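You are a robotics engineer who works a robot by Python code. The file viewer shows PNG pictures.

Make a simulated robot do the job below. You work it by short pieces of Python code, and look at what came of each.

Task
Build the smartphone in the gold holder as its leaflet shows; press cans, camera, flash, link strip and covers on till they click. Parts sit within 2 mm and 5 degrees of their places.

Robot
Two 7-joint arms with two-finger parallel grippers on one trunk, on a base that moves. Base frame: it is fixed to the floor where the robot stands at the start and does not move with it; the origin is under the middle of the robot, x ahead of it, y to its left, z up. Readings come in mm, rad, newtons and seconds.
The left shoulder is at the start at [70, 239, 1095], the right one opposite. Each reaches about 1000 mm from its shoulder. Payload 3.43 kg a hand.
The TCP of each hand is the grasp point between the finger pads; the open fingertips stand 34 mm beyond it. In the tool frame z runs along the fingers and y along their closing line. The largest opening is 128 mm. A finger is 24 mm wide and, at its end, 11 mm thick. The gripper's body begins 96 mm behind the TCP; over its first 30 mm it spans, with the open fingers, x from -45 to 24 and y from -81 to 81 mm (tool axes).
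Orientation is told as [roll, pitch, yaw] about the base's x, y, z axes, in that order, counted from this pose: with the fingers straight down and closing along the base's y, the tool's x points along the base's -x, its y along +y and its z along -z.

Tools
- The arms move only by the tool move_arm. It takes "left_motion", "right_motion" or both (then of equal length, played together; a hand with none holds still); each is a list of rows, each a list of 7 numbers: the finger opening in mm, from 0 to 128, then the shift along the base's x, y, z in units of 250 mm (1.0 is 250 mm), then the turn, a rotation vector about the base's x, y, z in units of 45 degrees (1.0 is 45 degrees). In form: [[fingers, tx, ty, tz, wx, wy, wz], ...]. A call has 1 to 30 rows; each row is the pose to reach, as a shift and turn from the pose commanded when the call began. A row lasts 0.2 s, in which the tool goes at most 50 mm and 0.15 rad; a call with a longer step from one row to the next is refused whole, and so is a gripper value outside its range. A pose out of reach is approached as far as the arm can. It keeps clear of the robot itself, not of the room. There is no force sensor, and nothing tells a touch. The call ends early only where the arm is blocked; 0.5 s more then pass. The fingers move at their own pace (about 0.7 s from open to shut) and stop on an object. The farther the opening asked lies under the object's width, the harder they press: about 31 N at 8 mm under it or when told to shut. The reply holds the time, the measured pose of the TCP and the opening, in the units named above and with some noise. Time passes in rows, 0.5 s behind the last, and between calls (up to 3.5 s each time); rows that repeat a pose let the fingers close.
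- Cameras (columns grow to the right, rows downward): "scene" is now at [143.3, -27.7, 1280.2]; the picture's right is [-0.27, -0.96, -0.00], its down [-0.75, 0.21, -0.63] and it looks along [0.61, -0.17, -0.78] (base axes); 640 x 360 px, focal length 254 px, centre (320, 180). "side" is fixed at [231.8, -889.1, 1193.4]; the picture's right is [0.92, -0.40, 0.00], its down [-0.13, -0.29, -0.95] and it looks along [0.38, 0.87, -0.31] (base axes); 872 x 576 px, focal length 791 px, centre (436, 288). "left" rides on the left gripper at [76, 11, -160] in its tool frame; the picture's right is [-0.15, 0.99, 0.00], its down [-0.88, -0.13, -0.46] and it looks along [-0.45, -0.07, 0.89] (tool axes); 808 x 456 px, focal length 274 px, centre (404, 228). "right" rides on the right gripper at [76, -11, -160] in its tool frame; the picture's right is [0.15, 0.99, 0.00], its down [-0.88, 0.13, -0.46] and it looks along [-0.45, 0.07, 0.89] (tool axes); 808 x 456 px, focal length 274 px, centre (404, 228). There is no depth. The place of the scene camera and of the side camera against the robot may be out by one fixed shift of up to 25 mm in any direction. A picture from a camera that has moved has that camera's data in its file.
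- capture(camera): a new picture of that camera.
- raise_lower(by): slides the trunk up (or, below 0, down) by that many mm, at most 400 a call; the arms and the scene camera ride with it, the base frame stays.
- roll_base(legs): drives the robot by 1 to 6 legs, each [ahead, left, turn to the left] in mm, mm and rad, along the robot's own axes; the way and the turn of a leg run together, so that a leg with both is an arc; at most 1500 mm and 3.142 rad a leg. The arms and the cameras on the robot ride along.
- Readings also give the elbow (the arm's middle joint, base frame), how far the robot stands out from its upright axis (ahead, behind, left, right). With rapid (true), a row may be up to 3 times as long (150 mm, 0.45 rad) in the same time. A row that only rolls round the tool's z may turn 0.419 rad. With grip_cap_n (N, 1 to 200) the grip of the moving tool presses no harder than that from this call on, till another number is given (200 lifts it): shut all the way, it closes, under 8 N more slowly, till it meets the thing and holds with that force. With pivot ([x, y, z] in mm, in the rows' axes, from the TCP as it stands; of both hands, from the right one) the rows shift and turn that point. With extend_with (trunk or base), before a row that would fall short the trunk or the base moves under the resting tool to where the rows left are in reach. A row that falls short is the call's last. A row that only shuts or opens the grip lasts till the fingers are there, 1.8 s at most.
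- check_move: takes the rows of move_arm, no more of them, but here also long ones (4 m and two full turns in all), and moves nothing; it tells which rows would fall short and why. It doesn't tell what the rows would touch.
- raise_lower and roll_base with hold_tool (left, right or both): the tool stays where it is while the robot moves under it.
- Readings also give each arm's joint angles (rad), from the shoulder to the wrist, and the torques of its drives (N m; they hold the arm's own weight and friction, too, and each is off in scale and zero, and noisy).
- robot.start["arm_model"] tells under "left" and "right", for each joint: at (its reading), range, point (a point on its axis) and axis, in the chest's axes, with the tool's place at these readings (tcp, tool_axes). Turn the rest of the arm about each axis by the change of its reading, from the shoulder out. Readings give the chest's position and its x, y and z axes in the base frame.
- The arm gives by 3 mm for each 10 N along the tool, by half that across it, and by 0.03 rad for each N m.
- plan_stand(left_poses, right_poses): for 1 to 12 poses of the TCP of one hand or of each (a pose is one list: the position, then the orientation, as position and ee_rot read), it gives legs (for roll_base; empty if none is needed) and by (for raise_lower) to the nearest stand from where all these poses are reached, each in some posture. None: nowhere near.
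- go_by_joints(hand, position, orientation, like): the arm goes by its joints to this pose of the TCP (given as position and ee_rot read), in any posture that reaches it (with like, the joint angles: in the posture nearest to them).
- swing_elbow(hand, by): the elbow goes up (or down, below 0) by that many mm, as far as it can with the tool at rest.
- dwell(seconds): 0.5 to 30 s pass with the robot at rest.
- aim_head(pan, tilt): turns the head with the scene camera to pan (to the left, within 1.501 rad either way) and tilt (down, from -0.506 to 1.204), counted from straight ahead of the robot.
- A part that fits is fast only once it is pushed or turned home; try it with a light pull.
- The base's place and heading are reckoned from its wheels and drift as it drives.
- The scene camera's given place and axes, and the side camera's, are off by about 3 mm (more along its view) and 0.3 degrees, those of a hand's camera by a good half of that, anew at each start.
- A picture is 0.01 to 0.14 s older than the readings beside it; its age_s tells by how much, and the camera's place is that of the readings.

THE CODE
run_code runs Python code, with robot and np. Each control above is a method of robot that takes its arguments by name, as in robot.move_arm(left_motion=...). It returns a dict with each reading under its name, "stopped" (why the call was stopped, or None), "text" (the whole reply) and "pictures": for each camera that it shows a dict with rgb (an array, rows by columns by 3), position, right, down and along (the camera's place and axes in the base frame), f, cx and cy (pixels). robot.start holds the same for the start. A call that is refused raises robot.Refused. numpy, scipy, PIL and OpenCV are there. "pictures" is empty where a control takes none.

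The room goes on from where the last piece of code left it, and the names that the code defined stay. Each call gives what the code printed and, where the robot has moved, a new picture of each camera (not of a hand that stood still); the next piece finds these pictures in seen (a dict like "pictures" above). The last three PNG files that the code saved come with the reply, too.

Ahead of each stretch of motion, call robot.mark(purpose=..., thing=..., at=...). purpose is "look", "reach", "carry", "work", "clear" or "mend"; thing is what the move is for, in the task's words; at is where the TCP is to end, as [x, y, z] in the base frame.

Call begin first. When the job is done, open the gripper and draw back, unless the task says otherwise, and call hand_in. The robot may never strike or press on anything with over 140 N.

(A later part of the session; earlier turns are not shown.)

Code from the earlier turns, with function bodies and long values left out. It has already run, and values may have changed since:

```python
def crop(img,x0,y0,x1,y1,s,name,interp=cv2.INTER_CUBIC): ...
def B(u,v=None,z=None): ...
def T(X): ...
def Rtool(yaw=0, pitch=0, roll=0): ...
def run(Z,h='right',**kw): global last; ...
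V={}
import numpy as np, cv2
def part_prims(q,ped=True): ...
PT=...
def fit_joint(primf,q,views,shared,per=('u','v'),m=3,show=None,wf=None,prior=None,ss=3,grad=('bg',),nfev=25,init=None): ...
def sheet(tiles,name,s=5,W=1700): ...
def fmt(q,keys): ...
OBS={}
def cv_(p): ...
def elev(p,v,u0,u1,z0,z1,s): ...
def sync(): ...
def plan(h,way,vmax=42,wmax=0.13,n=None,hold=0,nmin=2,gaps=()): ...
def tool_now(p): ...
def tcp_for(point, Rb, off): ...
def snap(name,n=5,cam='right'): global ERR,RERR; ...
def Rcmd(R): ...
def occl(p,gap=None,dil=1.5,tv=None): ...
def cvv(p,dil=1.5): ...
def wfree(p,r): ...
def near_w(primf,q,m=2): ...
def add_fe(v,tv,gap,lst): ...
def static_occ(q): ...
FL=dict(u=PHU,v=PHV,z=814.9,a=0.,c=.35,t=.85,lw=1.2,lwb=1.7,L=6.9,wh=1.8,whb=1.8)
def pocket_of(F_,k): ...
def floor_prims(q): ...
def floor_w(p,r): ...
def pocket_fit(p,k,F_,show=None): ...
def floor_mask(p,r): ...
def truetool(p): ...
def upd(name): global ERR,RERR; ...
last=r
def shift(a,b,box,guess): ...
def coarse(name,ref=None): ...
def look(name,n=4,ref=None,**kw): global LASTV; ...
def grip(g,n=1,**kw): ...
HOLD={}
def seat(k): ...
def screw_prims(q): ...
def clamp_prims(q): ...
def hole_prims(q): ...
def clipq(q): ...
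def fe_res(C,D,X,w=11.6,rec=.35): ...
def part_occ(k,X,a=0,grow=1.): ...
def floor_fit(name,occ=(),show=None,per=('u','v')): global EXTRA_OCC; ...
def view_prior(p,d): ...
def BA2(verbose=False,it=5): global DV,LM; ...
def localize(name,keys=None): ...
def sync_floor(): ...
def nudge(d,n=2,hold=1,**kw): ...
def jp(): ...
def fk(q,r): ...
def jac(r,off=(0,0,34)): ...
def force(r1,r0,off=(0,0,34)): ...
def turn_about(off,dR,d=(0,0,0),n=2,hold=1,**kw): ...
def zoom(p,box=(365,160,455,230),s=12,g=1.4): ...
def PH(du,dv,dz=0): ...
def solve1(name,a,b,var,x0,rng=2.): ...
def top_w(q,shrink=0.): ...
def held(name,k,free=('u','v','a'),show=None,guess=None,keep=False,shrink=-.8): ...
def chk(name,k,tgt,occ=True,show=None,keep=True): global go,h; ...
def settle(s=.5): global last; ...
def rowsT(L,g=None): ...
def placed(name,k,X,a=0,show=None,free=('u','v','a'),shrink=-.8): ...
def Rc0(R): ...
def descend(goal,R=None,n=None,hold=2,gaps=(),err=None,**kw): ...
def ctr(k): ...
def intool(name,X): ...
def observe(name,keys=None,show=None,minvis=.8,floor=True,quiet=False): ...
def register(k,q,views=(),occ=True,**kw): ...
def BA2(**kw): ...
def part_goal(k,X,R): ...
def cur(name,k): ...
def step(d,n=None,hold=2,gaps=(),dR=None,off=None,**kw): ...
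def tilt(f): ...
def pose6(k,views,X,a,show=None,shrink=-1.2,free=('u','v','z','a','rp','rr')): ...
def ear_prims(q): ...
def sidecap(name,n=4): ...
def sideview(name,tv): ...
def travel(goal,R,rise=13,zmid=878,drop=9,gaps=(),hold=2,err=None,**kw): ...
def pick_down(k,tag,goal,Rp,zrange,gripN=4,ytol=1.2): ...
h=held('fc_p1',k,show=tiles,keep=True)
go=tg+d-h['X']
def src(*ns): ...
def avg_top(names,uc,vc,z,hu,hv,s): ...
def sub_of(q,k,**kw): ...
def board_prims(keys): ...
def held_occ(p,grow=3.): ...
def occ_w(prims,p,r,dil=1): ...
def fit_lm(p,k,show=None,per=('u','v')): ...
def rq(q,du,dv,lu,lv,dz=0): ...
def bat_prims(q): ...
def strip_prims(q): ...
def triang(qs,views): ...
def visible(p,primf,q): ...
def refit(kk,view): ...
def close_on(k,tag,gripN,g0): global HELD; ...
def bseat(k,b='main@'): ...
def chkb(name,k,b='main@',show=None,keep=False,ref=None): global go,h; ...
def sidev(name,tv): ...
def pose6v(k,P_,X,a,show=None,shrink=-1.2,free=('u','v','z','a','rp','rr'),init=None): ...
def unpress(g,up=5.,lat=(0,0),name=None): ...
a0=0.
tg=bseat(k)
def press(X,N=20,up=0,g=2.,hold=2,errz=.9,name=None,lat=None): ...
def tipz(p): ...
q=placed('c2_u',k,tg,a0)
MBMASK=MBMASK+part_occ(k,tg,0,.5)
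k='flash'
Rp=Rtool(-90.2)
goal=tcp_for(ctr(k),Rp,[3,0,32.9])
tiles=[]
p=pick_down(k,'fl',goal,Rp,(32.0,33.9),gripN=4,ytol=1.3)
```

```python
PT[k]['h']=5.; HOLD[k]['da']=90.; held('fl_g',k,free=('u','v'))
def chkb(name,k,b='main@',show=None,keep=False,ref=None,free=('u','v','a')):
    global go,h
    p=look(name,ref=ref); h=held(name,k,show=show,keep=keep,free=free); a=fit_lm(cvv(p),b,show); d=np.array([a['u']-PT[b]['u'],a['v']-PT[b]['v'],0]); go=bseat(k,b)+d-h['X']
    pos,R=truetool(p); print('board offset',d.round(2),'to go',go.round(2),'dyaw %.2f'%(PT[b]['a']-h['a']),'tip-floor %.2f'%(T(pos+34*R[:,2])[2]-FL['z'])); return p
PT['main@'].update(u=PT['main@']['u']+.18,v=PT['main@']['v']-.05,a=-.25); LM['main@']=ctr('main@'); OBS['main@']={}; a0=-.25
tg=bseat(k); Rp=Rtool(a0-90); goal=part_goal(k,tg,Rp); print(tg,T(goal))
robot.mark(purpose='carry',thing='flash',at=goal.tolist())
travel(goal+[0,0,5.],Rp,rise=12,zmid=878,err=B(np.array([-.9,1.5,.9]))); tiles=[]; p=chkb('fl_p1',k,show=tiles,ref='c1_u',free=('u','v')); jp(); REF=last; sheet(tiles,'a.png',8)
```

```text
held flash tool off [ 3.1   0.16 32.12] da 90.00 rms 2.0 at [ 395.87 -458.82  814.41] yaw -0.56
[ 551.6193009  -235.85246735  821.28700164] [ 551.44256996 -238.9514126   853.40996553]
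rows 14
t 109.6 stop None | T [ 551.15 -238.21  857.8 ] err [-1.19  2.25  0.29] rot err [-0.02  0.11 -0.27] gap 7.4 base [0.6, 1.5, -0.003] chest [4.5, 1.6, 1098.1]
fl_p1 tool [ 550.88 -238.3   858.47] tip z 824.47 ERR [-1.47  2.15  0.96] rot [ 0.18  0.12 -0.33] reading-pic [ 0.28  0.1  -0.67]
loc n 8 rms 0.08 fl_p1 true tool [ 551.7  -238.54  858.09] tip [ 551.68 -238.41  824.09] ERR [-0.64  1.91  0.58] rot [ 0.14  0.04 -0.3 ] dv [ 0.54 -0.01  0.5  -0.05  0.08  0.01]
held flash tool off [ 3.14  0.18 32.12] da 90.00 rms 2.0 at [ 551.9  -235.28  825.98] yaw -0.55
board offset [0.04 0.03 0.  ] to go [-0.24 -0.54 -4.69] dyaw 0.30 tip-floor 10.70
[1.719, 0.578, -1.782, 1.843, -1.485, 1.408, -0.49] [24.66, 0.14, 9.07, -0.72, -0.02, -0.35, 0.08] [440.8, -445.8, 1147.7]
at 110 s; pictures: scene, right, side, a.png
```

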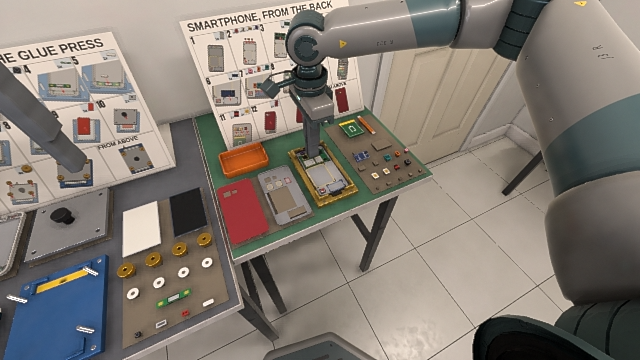

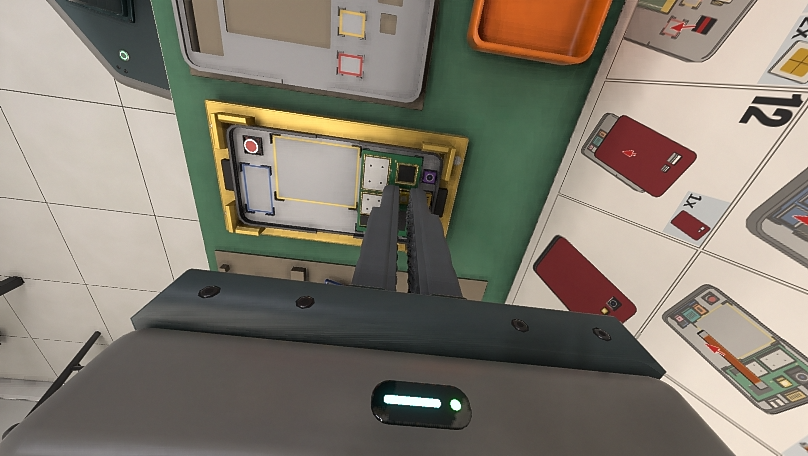

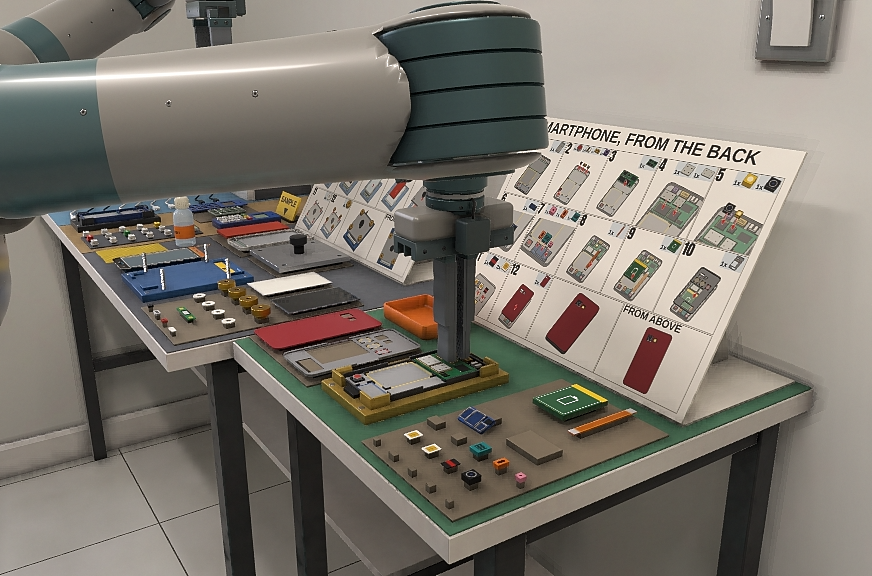

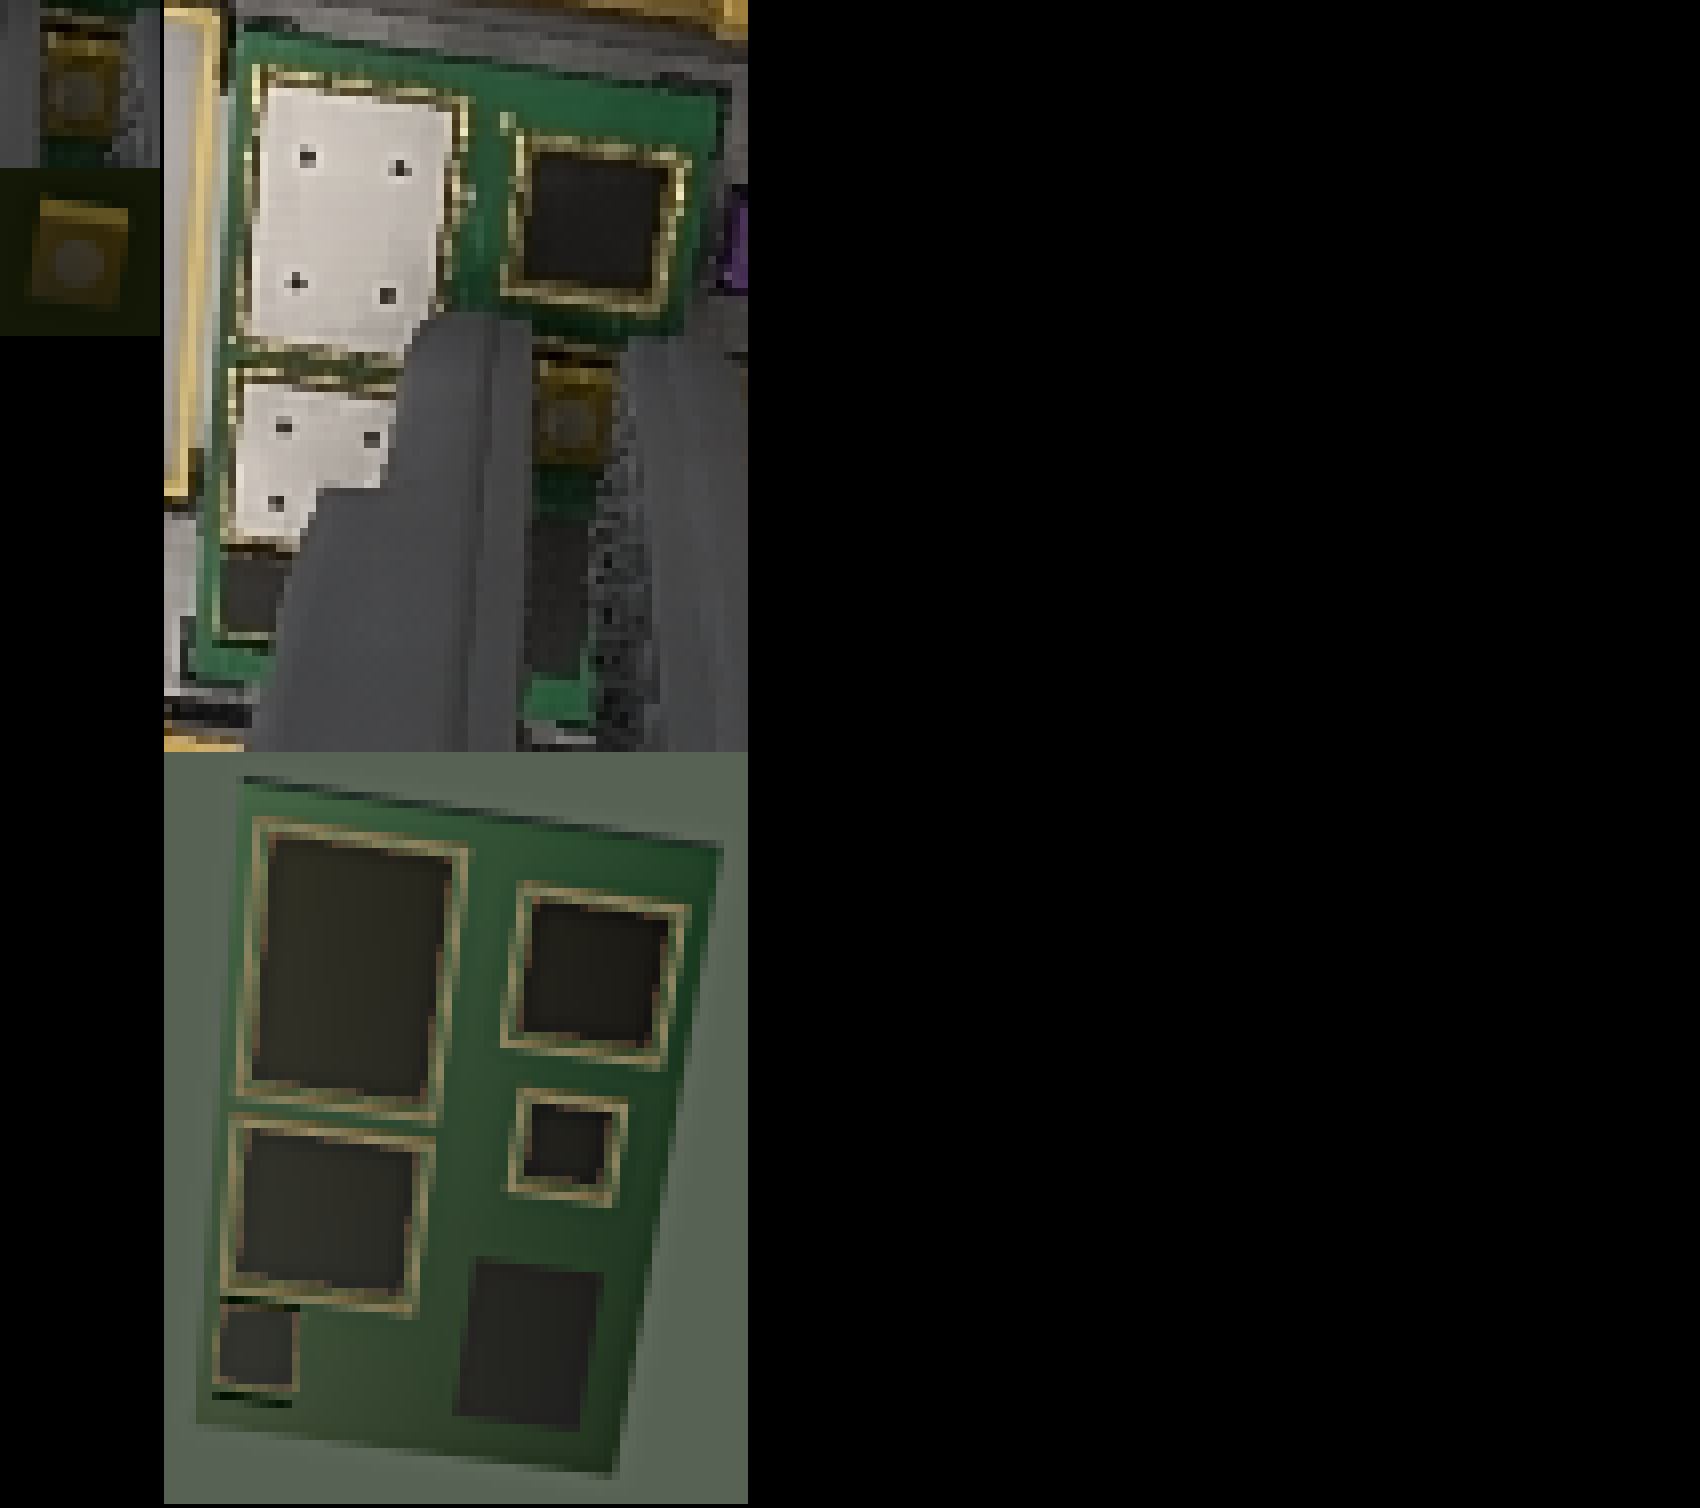

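```python
a=fit_lm(cvv(V['fl_p1']),'main@',per=('u','v','a')); print('board',round(a['u']-PT['main@']['u'],2),round(a['v']-PT['main@']['v'],2),round(a['a'],2))
step([-0.1,-0.35,-3.3],n=2); p=chkb('fl_p2',k,keep=True,free=('u','v')); print(force(last,REF)[0].round(1))
```

```text
board 0.04 0.03 -0.26
step [-0.1  -0.35 -3.3 ]
t 110.5 stop None | T [ 551.29 -239.14  856.5 ] err [-0.95  1.66  2.29] rot err [-0.02  0.11 -0.27] gap 7.4 base [0.6, 1.5, -0.003] chest [4.5, 1.6, 1098.1]
fl_p2 tool [ 552.39 -237.99  855.13] tip z 821.13 ERR [0.15 2.82 0.92] rot [ 0.24 -0.04 -0.23] reading-pic [-1.1  -1.16  1.37]
loc n 7 rms 0.08 fl_p2 true tool [ 551.87 -239.4   855.48] tip [ 551.89 -239.28  821.48] ERR [-0.37  1.4   1.27] rot [ 0.11 -0.03 -0.29] dv [-0.56  0.97  0.28 -0.12 -0.05  0.04]
held flash tool off [ 3.14  0.18 32.12] da 90.00 rms 2.1 at [ 552.1  -236.16  823.37] yaw -0.54
board offset [0.04 0.04 0.  ] to go [-0.43  0.35 -2.08] dyaw 0.29 tip-floor 8.09
[-0.2 -0.5  0.2]
at 111 s; pictures: scene, side
```

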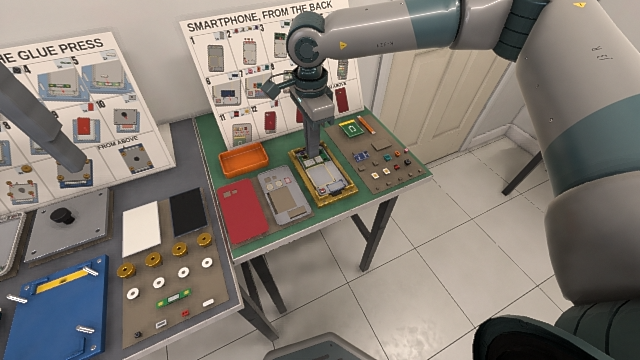

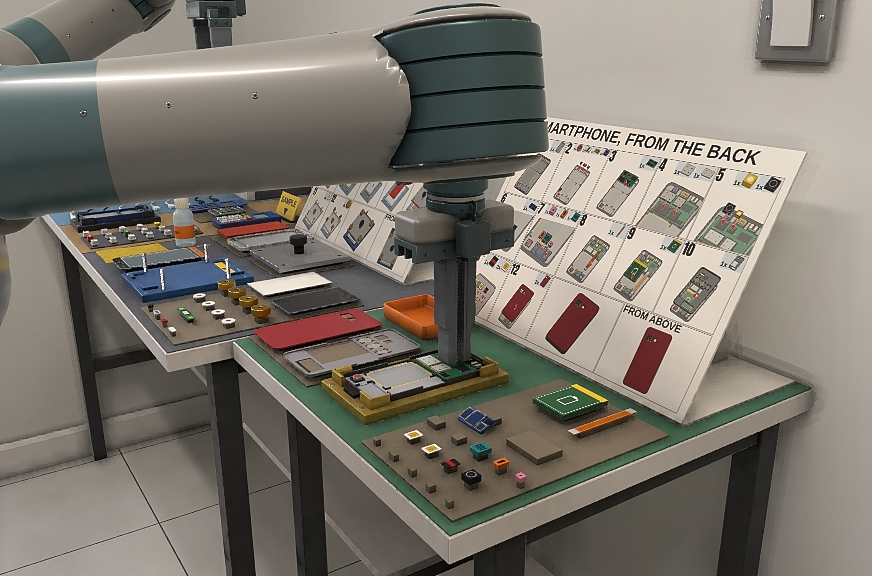

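```python
step([-0.4,0.3,-0.7],n=1); p=chkb('fl_p3',k,keep=True,free=('u','v')); print(force(last,REF)[0].round(1))
```

```text
step [-0.4  0.3 -0.7]
t 111.3 stop None | T [ 551.23 -238.93  853.8 ] err [-0.61  1.57  0.29] rot err [-0.02  0.11 -0.27] gap 7.4 base [0.6, 1.5, -0.003] chest [4.5, 1.6, 1098.1]
fl_p3 tool [ 552.18 -239.78  854.49] tip z 820.49 ERR [0.33 0.72 0.98] rot [ 0.18 -0.02 -0.37] reading-pic [-0.95  0.85 -0.69]
loc n 7 rms 0.06 fl_p3 true tool [ 551.51 -239.6   854.4 ] tip [ 551.49 -239.46  820.4 ] ERR [-0.33  0.9   0.89] rot [ 0.16  0.04 -0.3 ] dv [-0.56 -0.33 -0.04 -0.02 -0.02 -0.09]
held flash tool off [ 3.07  0.22 32.12] da 90.00 rms 2.0 at [ 551.7  -236.33  822.29] yaw -0.55
board offset [0. 0. 0.] to go [-0.08  0.48 -1.  ] dyaw 0.30 tip-floor 7.01
[-0.4 -0.3  0.3]
at 111 s; pictures: scene, side
```

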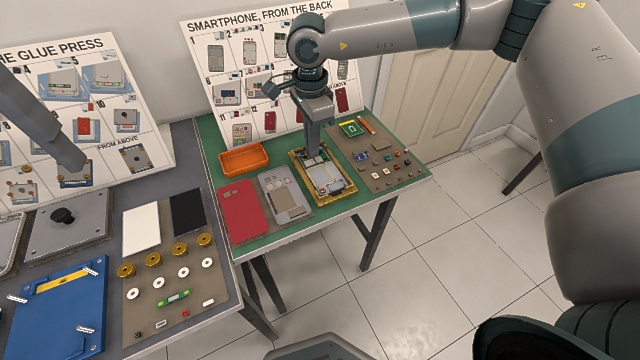

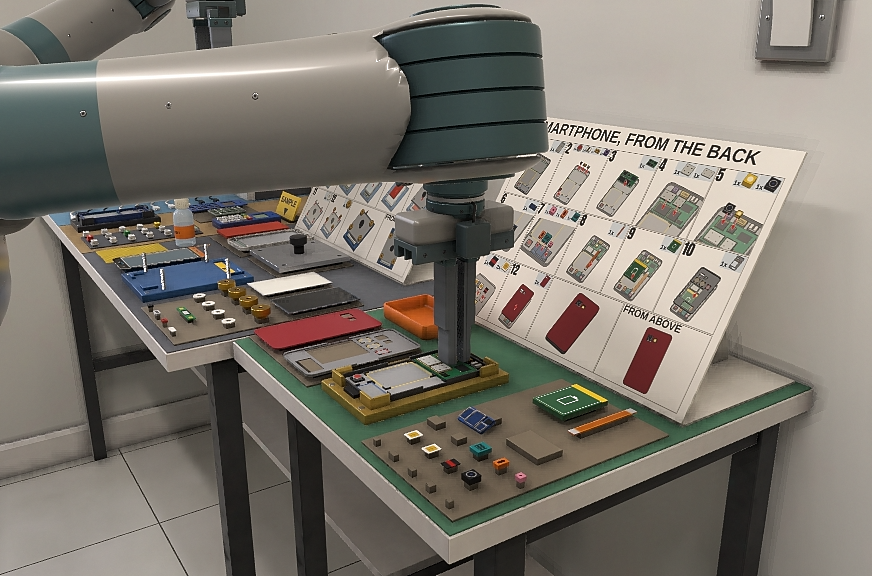

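```python
step([-0.08,0.52,0.1],n=1); p=chkb('fl_p4',k,keep=True,free=('u','v')); print(force(last,REF)[0].round(1))
```

```text
step [-0.08  0.52  0.1 ]
t 112.0 stop None | T [ 551.82 -238.43  854.2 ] err [0.06 1.56 0.59] rot err [-0.02  0.11 -0.27] gap 7.4 base [0.6, 1.5, -0.003] chest [4.5, 1.6, 1098.1]
fl_p4 tool [ 551.47 -238.52  854.92] tip z 820.92 ERR [-0.3   1.46  1.31] rot [ 0.16  0.01 -0.32] reading-pic [ 0.36  0.09 -0.72]
loc n 8 rms 0.06 fl_p4 true tool [ 551.63 -239.    854.57] tip [ 551.62 -238.89  820.57] ERR [-0.13  0.98  0.96] rot [ 0.1   0.02 -0.29] dv [ 0.12  0.12  0.54 -0.05 -0.   -0.04]
held flash tool off [ 3.05  0.22 32.12] da 90.00 rms 2.3 at [ 551.83 -235.76  822.45] yaw -0.54
board offset [0.02 0.02 0.  ] to go [-0.19 -0.07 -1.17] dyaw 0.29 tip-floor 7.18
[-0.3 -0.3  2.2]
at 112 s; pictures: scene, side
```

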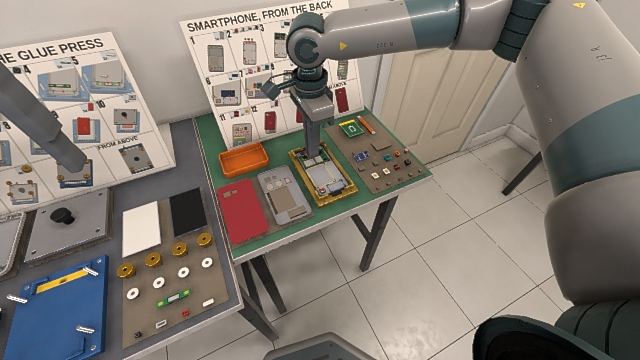

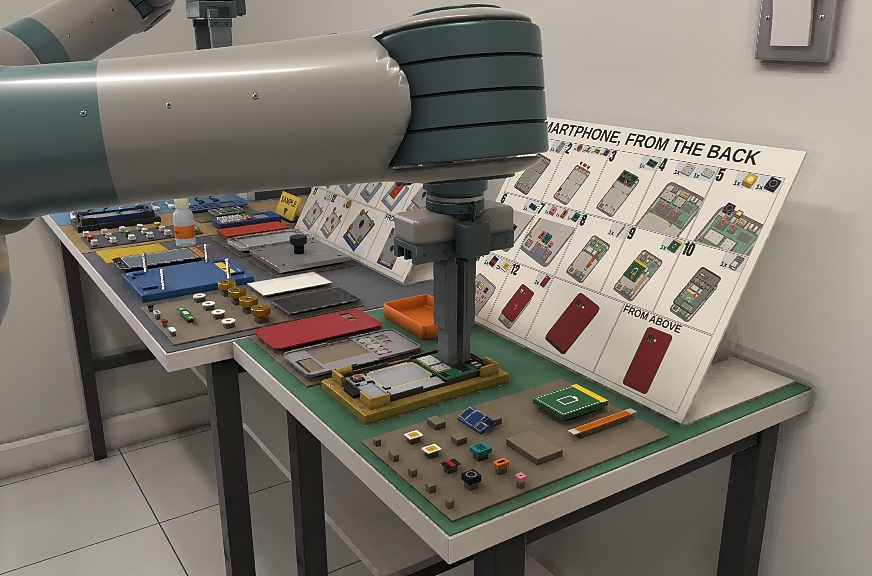

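```python
robot.mark(purpose='clear',thing='flash',at=B(np.array([551.6,-239.,860.])).tolist())
run(rowsT([[0,0,0],[0,0,0],[0,0,3.],[0,0,5.5]],13)); HELD=None; PT['main@']['mask']=MBMASK+part_occ(k,tg+[0,0,1],0,1.5)
p=look('fl_r'); sidecap('side18'); tiles=[]; print('tip %.2f'%tipz(p))
q6=pose6v(k,[cvv(V['fl_r'],dil=0),sidev('side18','fl_r')],tg,a0,show=tiles,init=dict(z=tg[2]+1.),shrink=-.5,free=('u','v','z')); sheet(tiles+[zoom(p,(370,165,440,235),1,2)],'a.png',10); crop(V['side18']['rgb'],425,340,480,385,24,'b.png')
```

```text
t 113.5 stop None | T [ 551.24 -239.44  859.2 ] err [-0.52  0.54  0.09] rot err [0.15 0.06 0.19] gap 13.4 base [0.6, 1.5, -0.003] chest [4.4, 1.6, 1098.1]
fl_r tool [ 551.01 -240.21  858.73] tip z 824.73 ERR [-0.75 -0.23 -0.38] rot [-0.01  0.05  0.22] reading-pic [0.23 0.77 0.47]
loc n 8 rms 0.08 fl_r true tool [ 550.97 -238.91  859.62] tip [ 550.94 -238.8   825.62] ERR [-0.79  1.08  0.51] rot [0.11 0.05 0.22] dv [ 0.09 -0.41 -1.37  0.11  0.02  0.01]
tip 12.23
flash off [-0.14  0.71  2.7 ] yaw 0.0 pitch 0.0 roll 0.0 rms 2.98
at 113 s; pictures: scene, right, side, a.png, b.png
```

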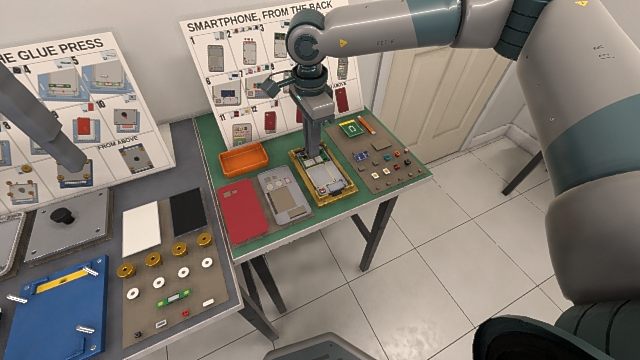

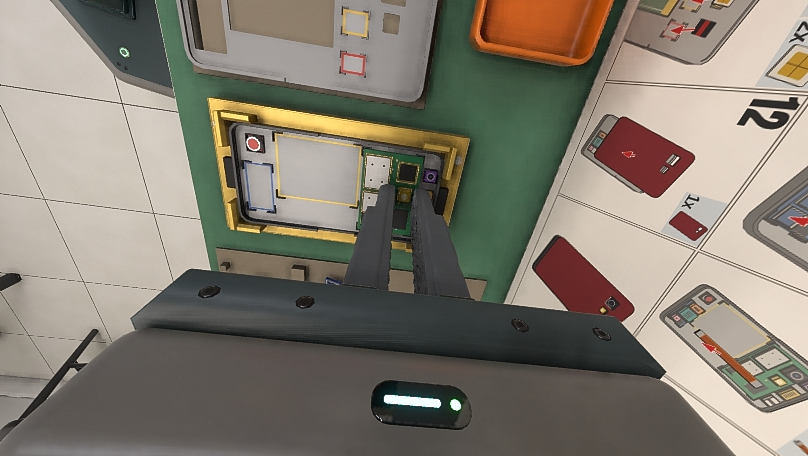

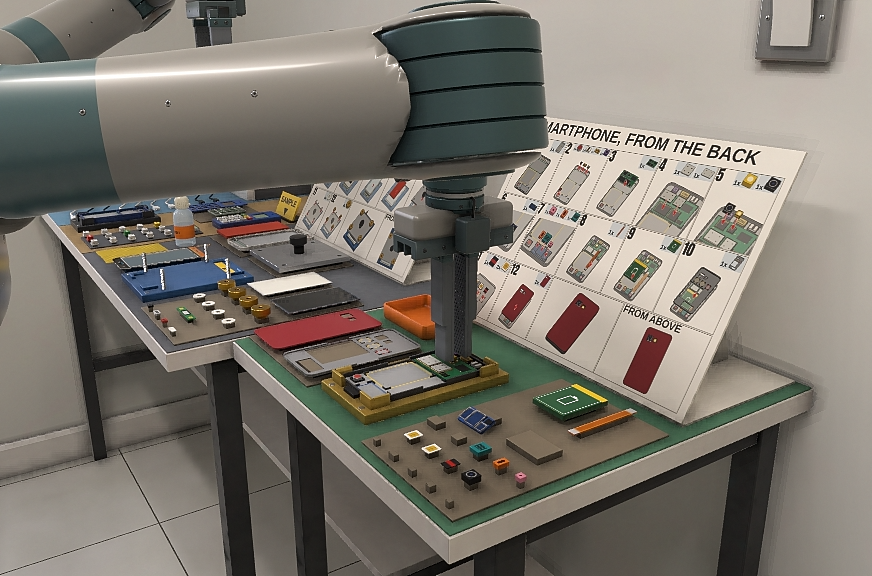

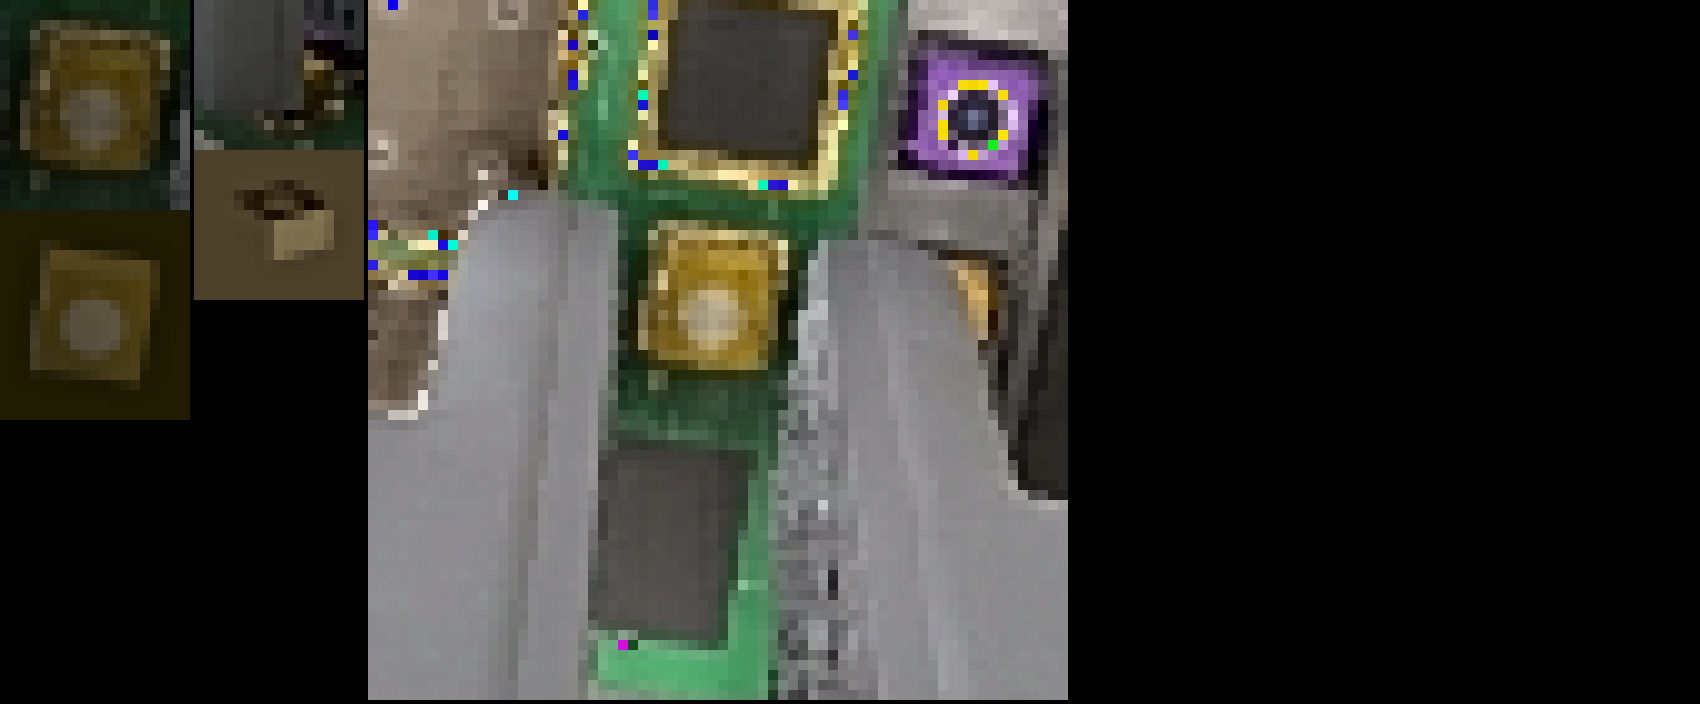

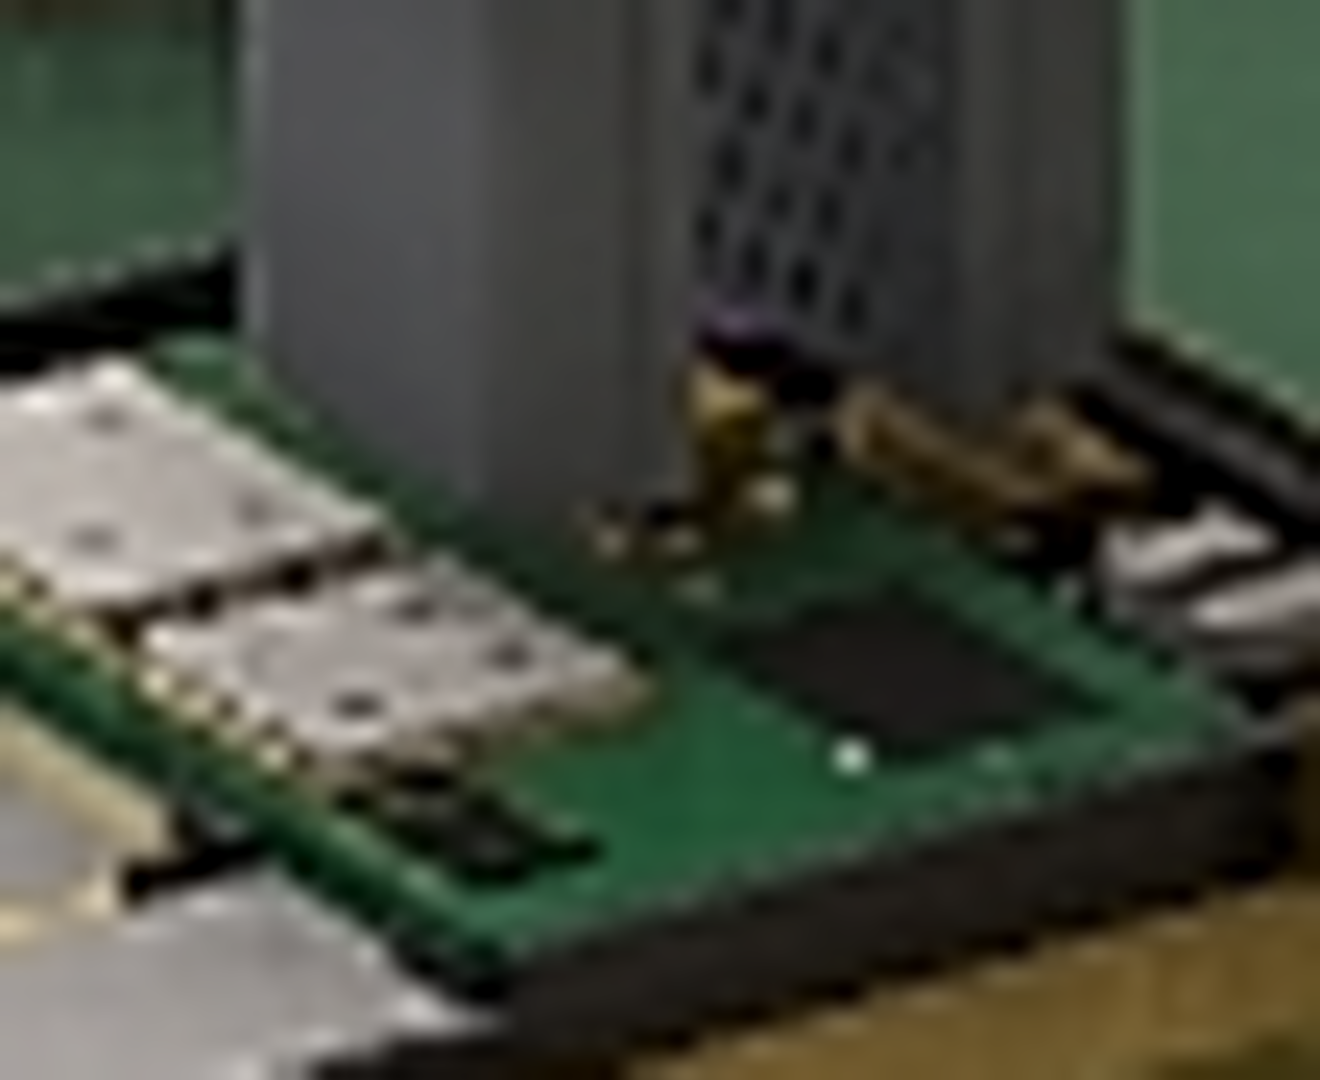

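```python
q=placed('fl_r',k,tg+[0,0,1.25],a0,free=('u','v'))
press(tg+[0,-1.5,0],N=20,hold=1,name='flash'); print('force',force(last,REF)[0].round(1))
p=look('fl_pr'); print('tip34-floor %.2f'%tipz(p),'seated top',tg[2]-FL['z'])
```

```text
placed flash off seat [-0.05  0.19  0.  ] yaw 0.00 rms 4.1
press rows 7 dz -9.7
t 114.9 stop None | T [ 550.38 -237.97  855.  ] err [-2.06  0.57  5.61] rot err [ 0.15 -0.06 -0.27] gap 0.0 base [0.6, 1.5, -0.003] chest [3.0, 1.7, 1097.8]
force [  0.6   2.  -12.3]
fl_pr tool [ 551.32 -238.04  856.46] tip z 822.46 ERR [-1.12  0.5   7.07] rot [ 0.14 -0.05 -0.4 ] reading-pic [-0.93  0.07 -1.46]
loc n 8 rms 0.08 fl_pr true tool [ 551.32 -237.44  856.17] tip [ 551.37 -237.28  822.17] ERR [-1.12  1.1   6.79] rot [ 0.18 -0.08 -0.34] dv [-0.09 -0.53 -0.01  0.04  0.06 -0.04]
tip34-floor 8.79 seated top 7.90057248631183
at 115 s; pictures: scene, right, side
```

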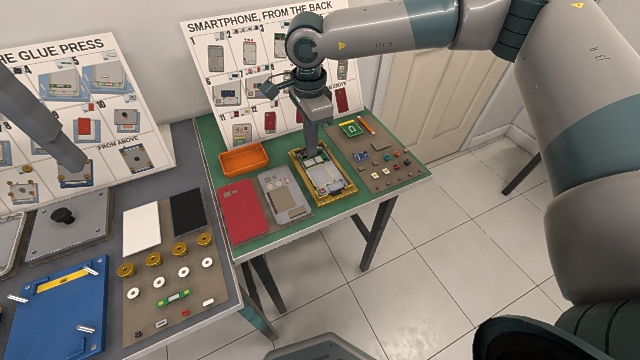

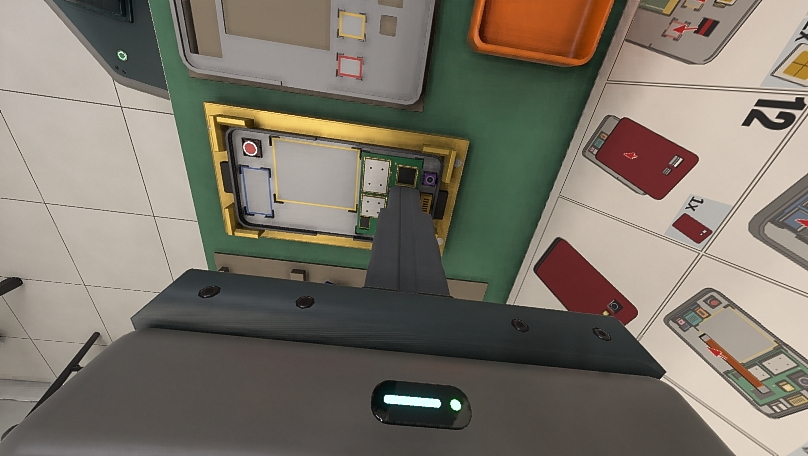

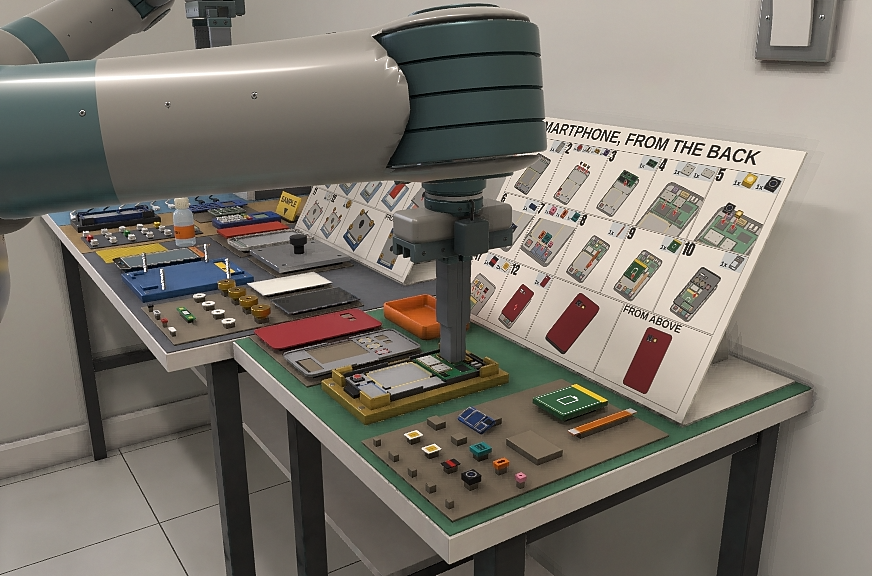

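```python
unpress(19,up=9,name='flash'); p=look('fl_u'); sidecap('side19'); tiles=[]
q6=pose6v(k,[cvv(V['fl_u'],dil=0),sidev('side19','fl_u')],tg,a0,show=tiles,init=dict(z=tg[2]+.5),shrink=-.5,free=('u','v','z')); q=placed('fl_u',k,tg,a0,free=('u','v'))
sheet(tiles+[zoom(p,(370,165,440,235),1,1.5)],'a.png',10); crop(V['side19']['rgb'],425,340,480,385,24,'b.png')
```

```text
t 116.1 stop None | T [ 551.77 -236.99  864.3 ] err [-0.67  1.54 -0.57] rot err [-0.08 -0.11 -0.15] gap 19.1 base [0.6, 1.5, -0.003] chest [3.9, 1.1, 1096.8]
fl_u tool [ 551.32 -237.02  863.08] tip z 829.08 ERR [-1.12  1.52 -1.8 ] rot [-0.07 -0.26 -0.21] reading-pic [0.45 0.03 1.22]
loc n 7 rms 0.07 fl_u true tool [ 551.28 -237.09  865.25] tip [ 551.37 -237.12  831.25] ERR [-1.16  1.45  0.38] rot [-0.12 -0.15 -0.24] dv [ 0.31  0.94 -1.91 -0.03 -0.12 -0.02]
flash off [0.04 0.19 0.04] yaw 0.0 pitch 0.0 roll 0.0 rms 2.42
placed flash off seat [0.05 0.19 0.  ] yaw 0.00 rms 3.5
at 116 s; pictures: scene, right, side, a.png, b.png
```

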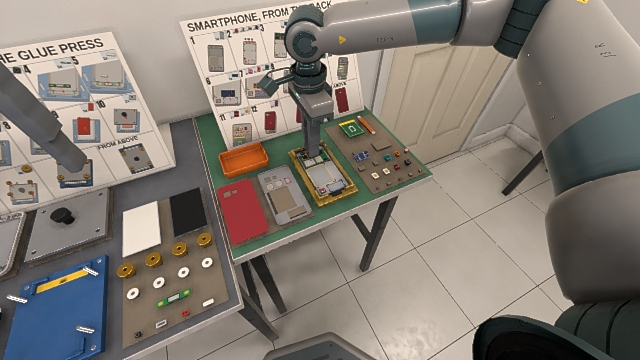

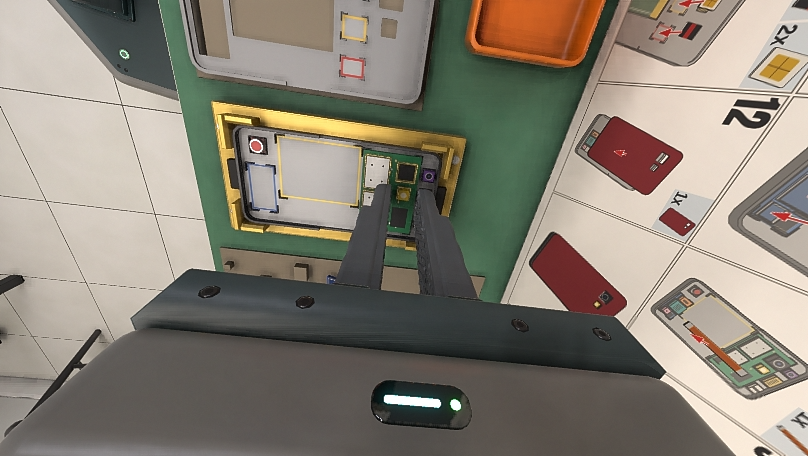

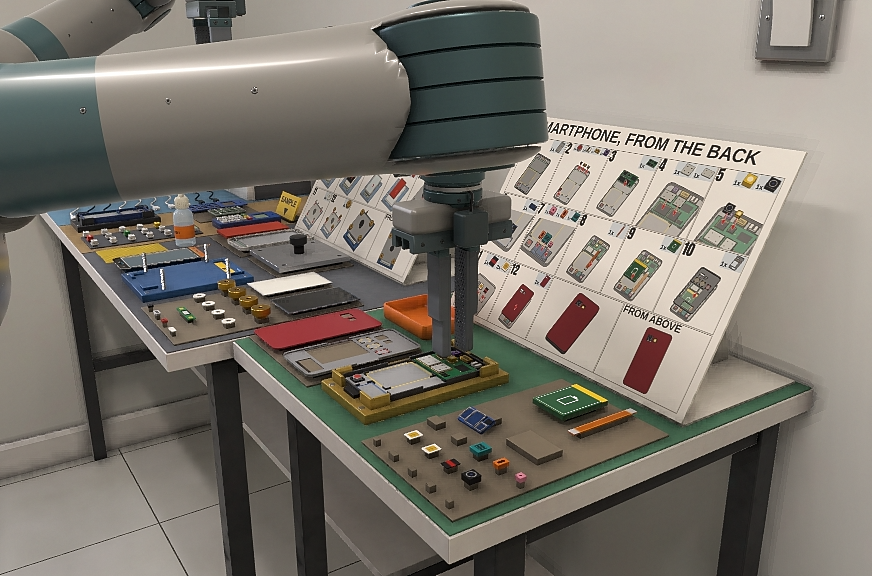

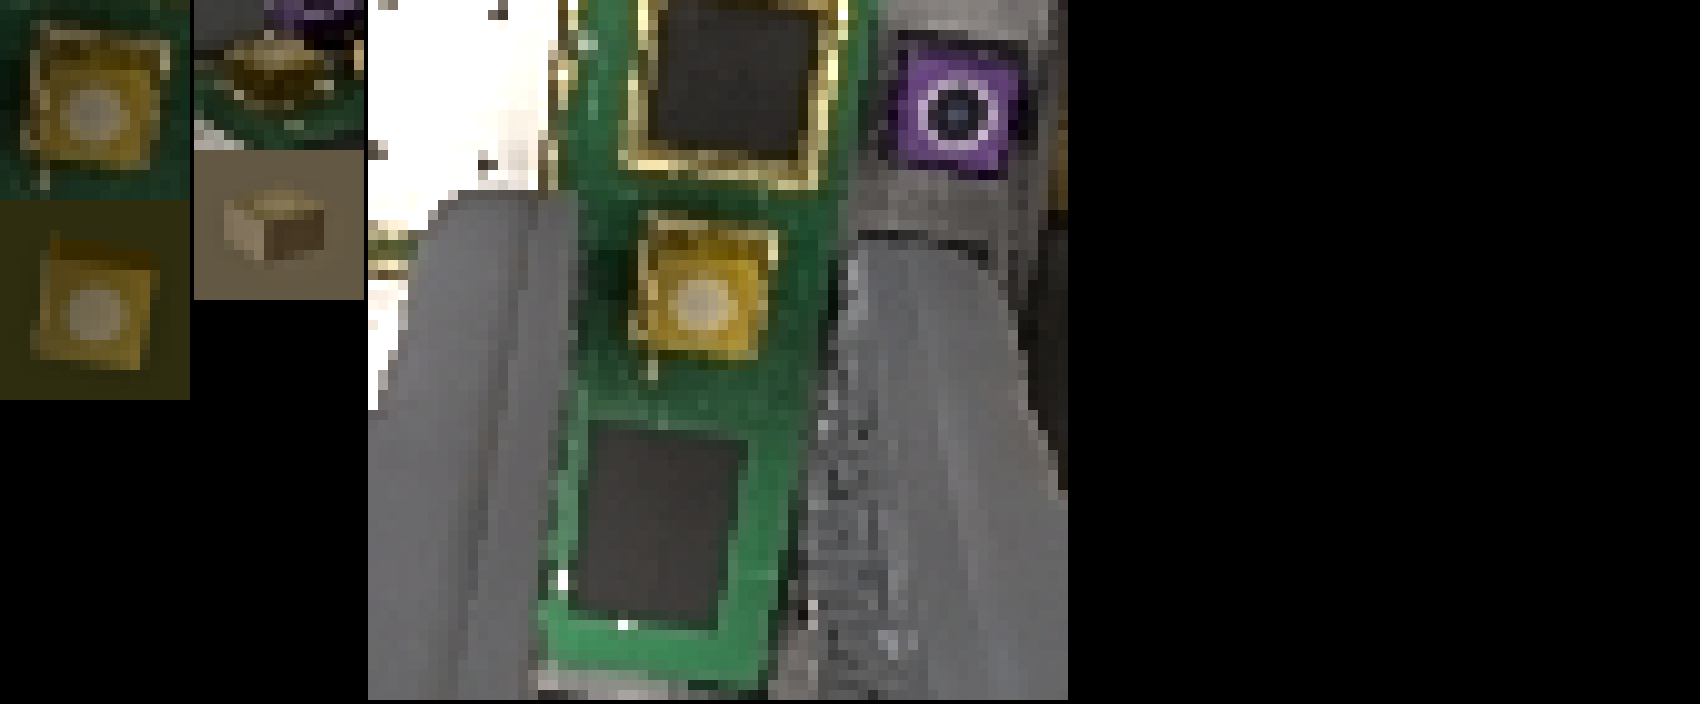

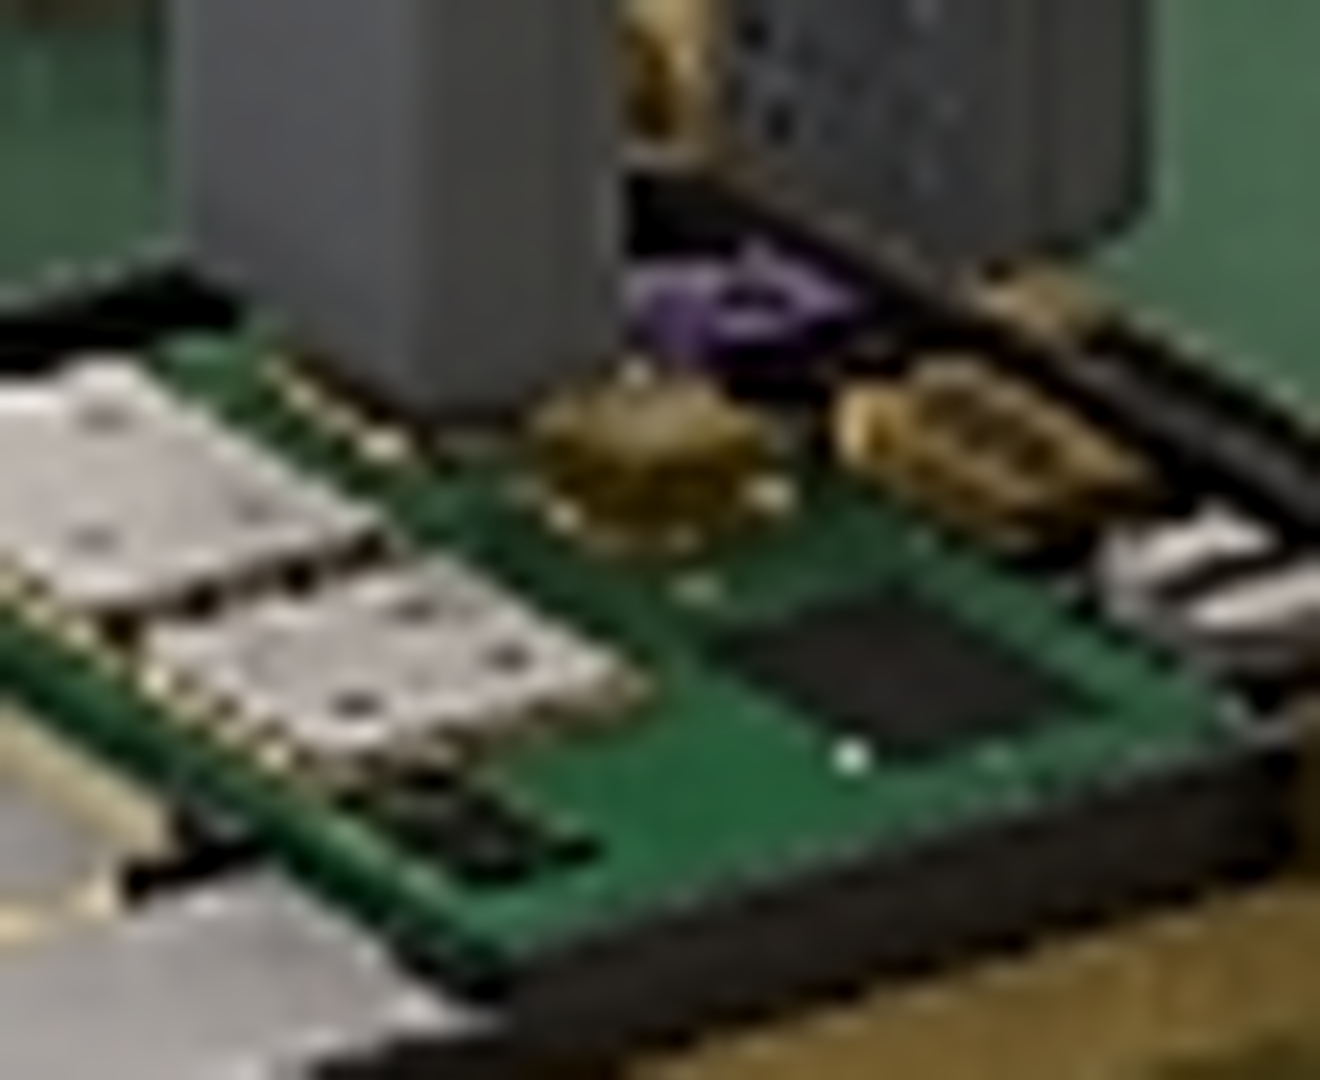

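```python
register(k,q,['fl_u']); MBMASK=MBMASK+part_occ(k,tg,0,.5); PT['main@']['mask']=MBMASK
k='cam'; Rp=Rtool(-90.3); goal=tcp_for(ctr(k),Rp,[0,0,32.8])
robot.mark(purpose='reach',thing='camera',at=goal.tolist())
travel(goal+[0,0,6.],Rp,rise=6,zmid=877,err=B(np.array([-1.,1.3,1.]))); p=look('ca_h',ref='fl_h'); print('in tool',intool('ca_h',ctr(k)).round(2)); jp()
tiles=[]; vs=[cvv(V[n]) for n in ['ca_h','fl_h','mb_h']]+[cvv(V['side19'])]
o,e=fit_joint(part_prims,PT[k],vs,['lu','lv','a','d1','d2'],wf=near_w(part_prims,PT[k],2),show=tiles,nfev=10); print(e,fmt(o[0],['lu','lv','a','d1','d2'])); X=triang(o,vs); sheet(tiles,'a.png',10)
```

```text
{'flash@': (-0.01, -0.01)}
rows 13
t 118.8 stop None | T [ 427.86 -444.99  854.3 ] err [-1.76  0.35  1.11] rot err [ 0.03 -0.12 -0.1 ] gap 19.1 base [0.6, 1.5, -0.003] chest [3.2, -1.1, 1096.2]
ca_h tool [ 428.81 -445.14  854.95] tip z 820.95 ERR [-0.81  0.2   1.76] rot [-0.07 -0.14 -0.22] reading-pic [-0.95  0.15 -0.65]
loc n 8 rms 0.06 ca_h true tool [ 428.15 -444.84  853.83] tip [ 428.25 -444.83  819.83] ERR [-1.47  0.49  0.64] rot [-0.06 -0.16 -0.25] dv [-0.63 -0.84  0.82  0.01  0.01  0.04]
in tool [ 0.8   0.35 38.44]
[1.768, 1.148, -1.831, 2.108, -1.546, 1.459, -0.787] [16.89, -2.54, 8.49, -0.59, 0.0, -0.2, 0.08] [272.7, -618.7, 1128.6]
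7.778013369866666 lu=12.70 lv=12.55 a=-0.10 d1=9.38 d2=7.51
triang [ 428.6  -444.07  815.42] [0.02, 0.02, 0.02, 0.06]
at 119 s; pictures: scene, right, side, a.png
```

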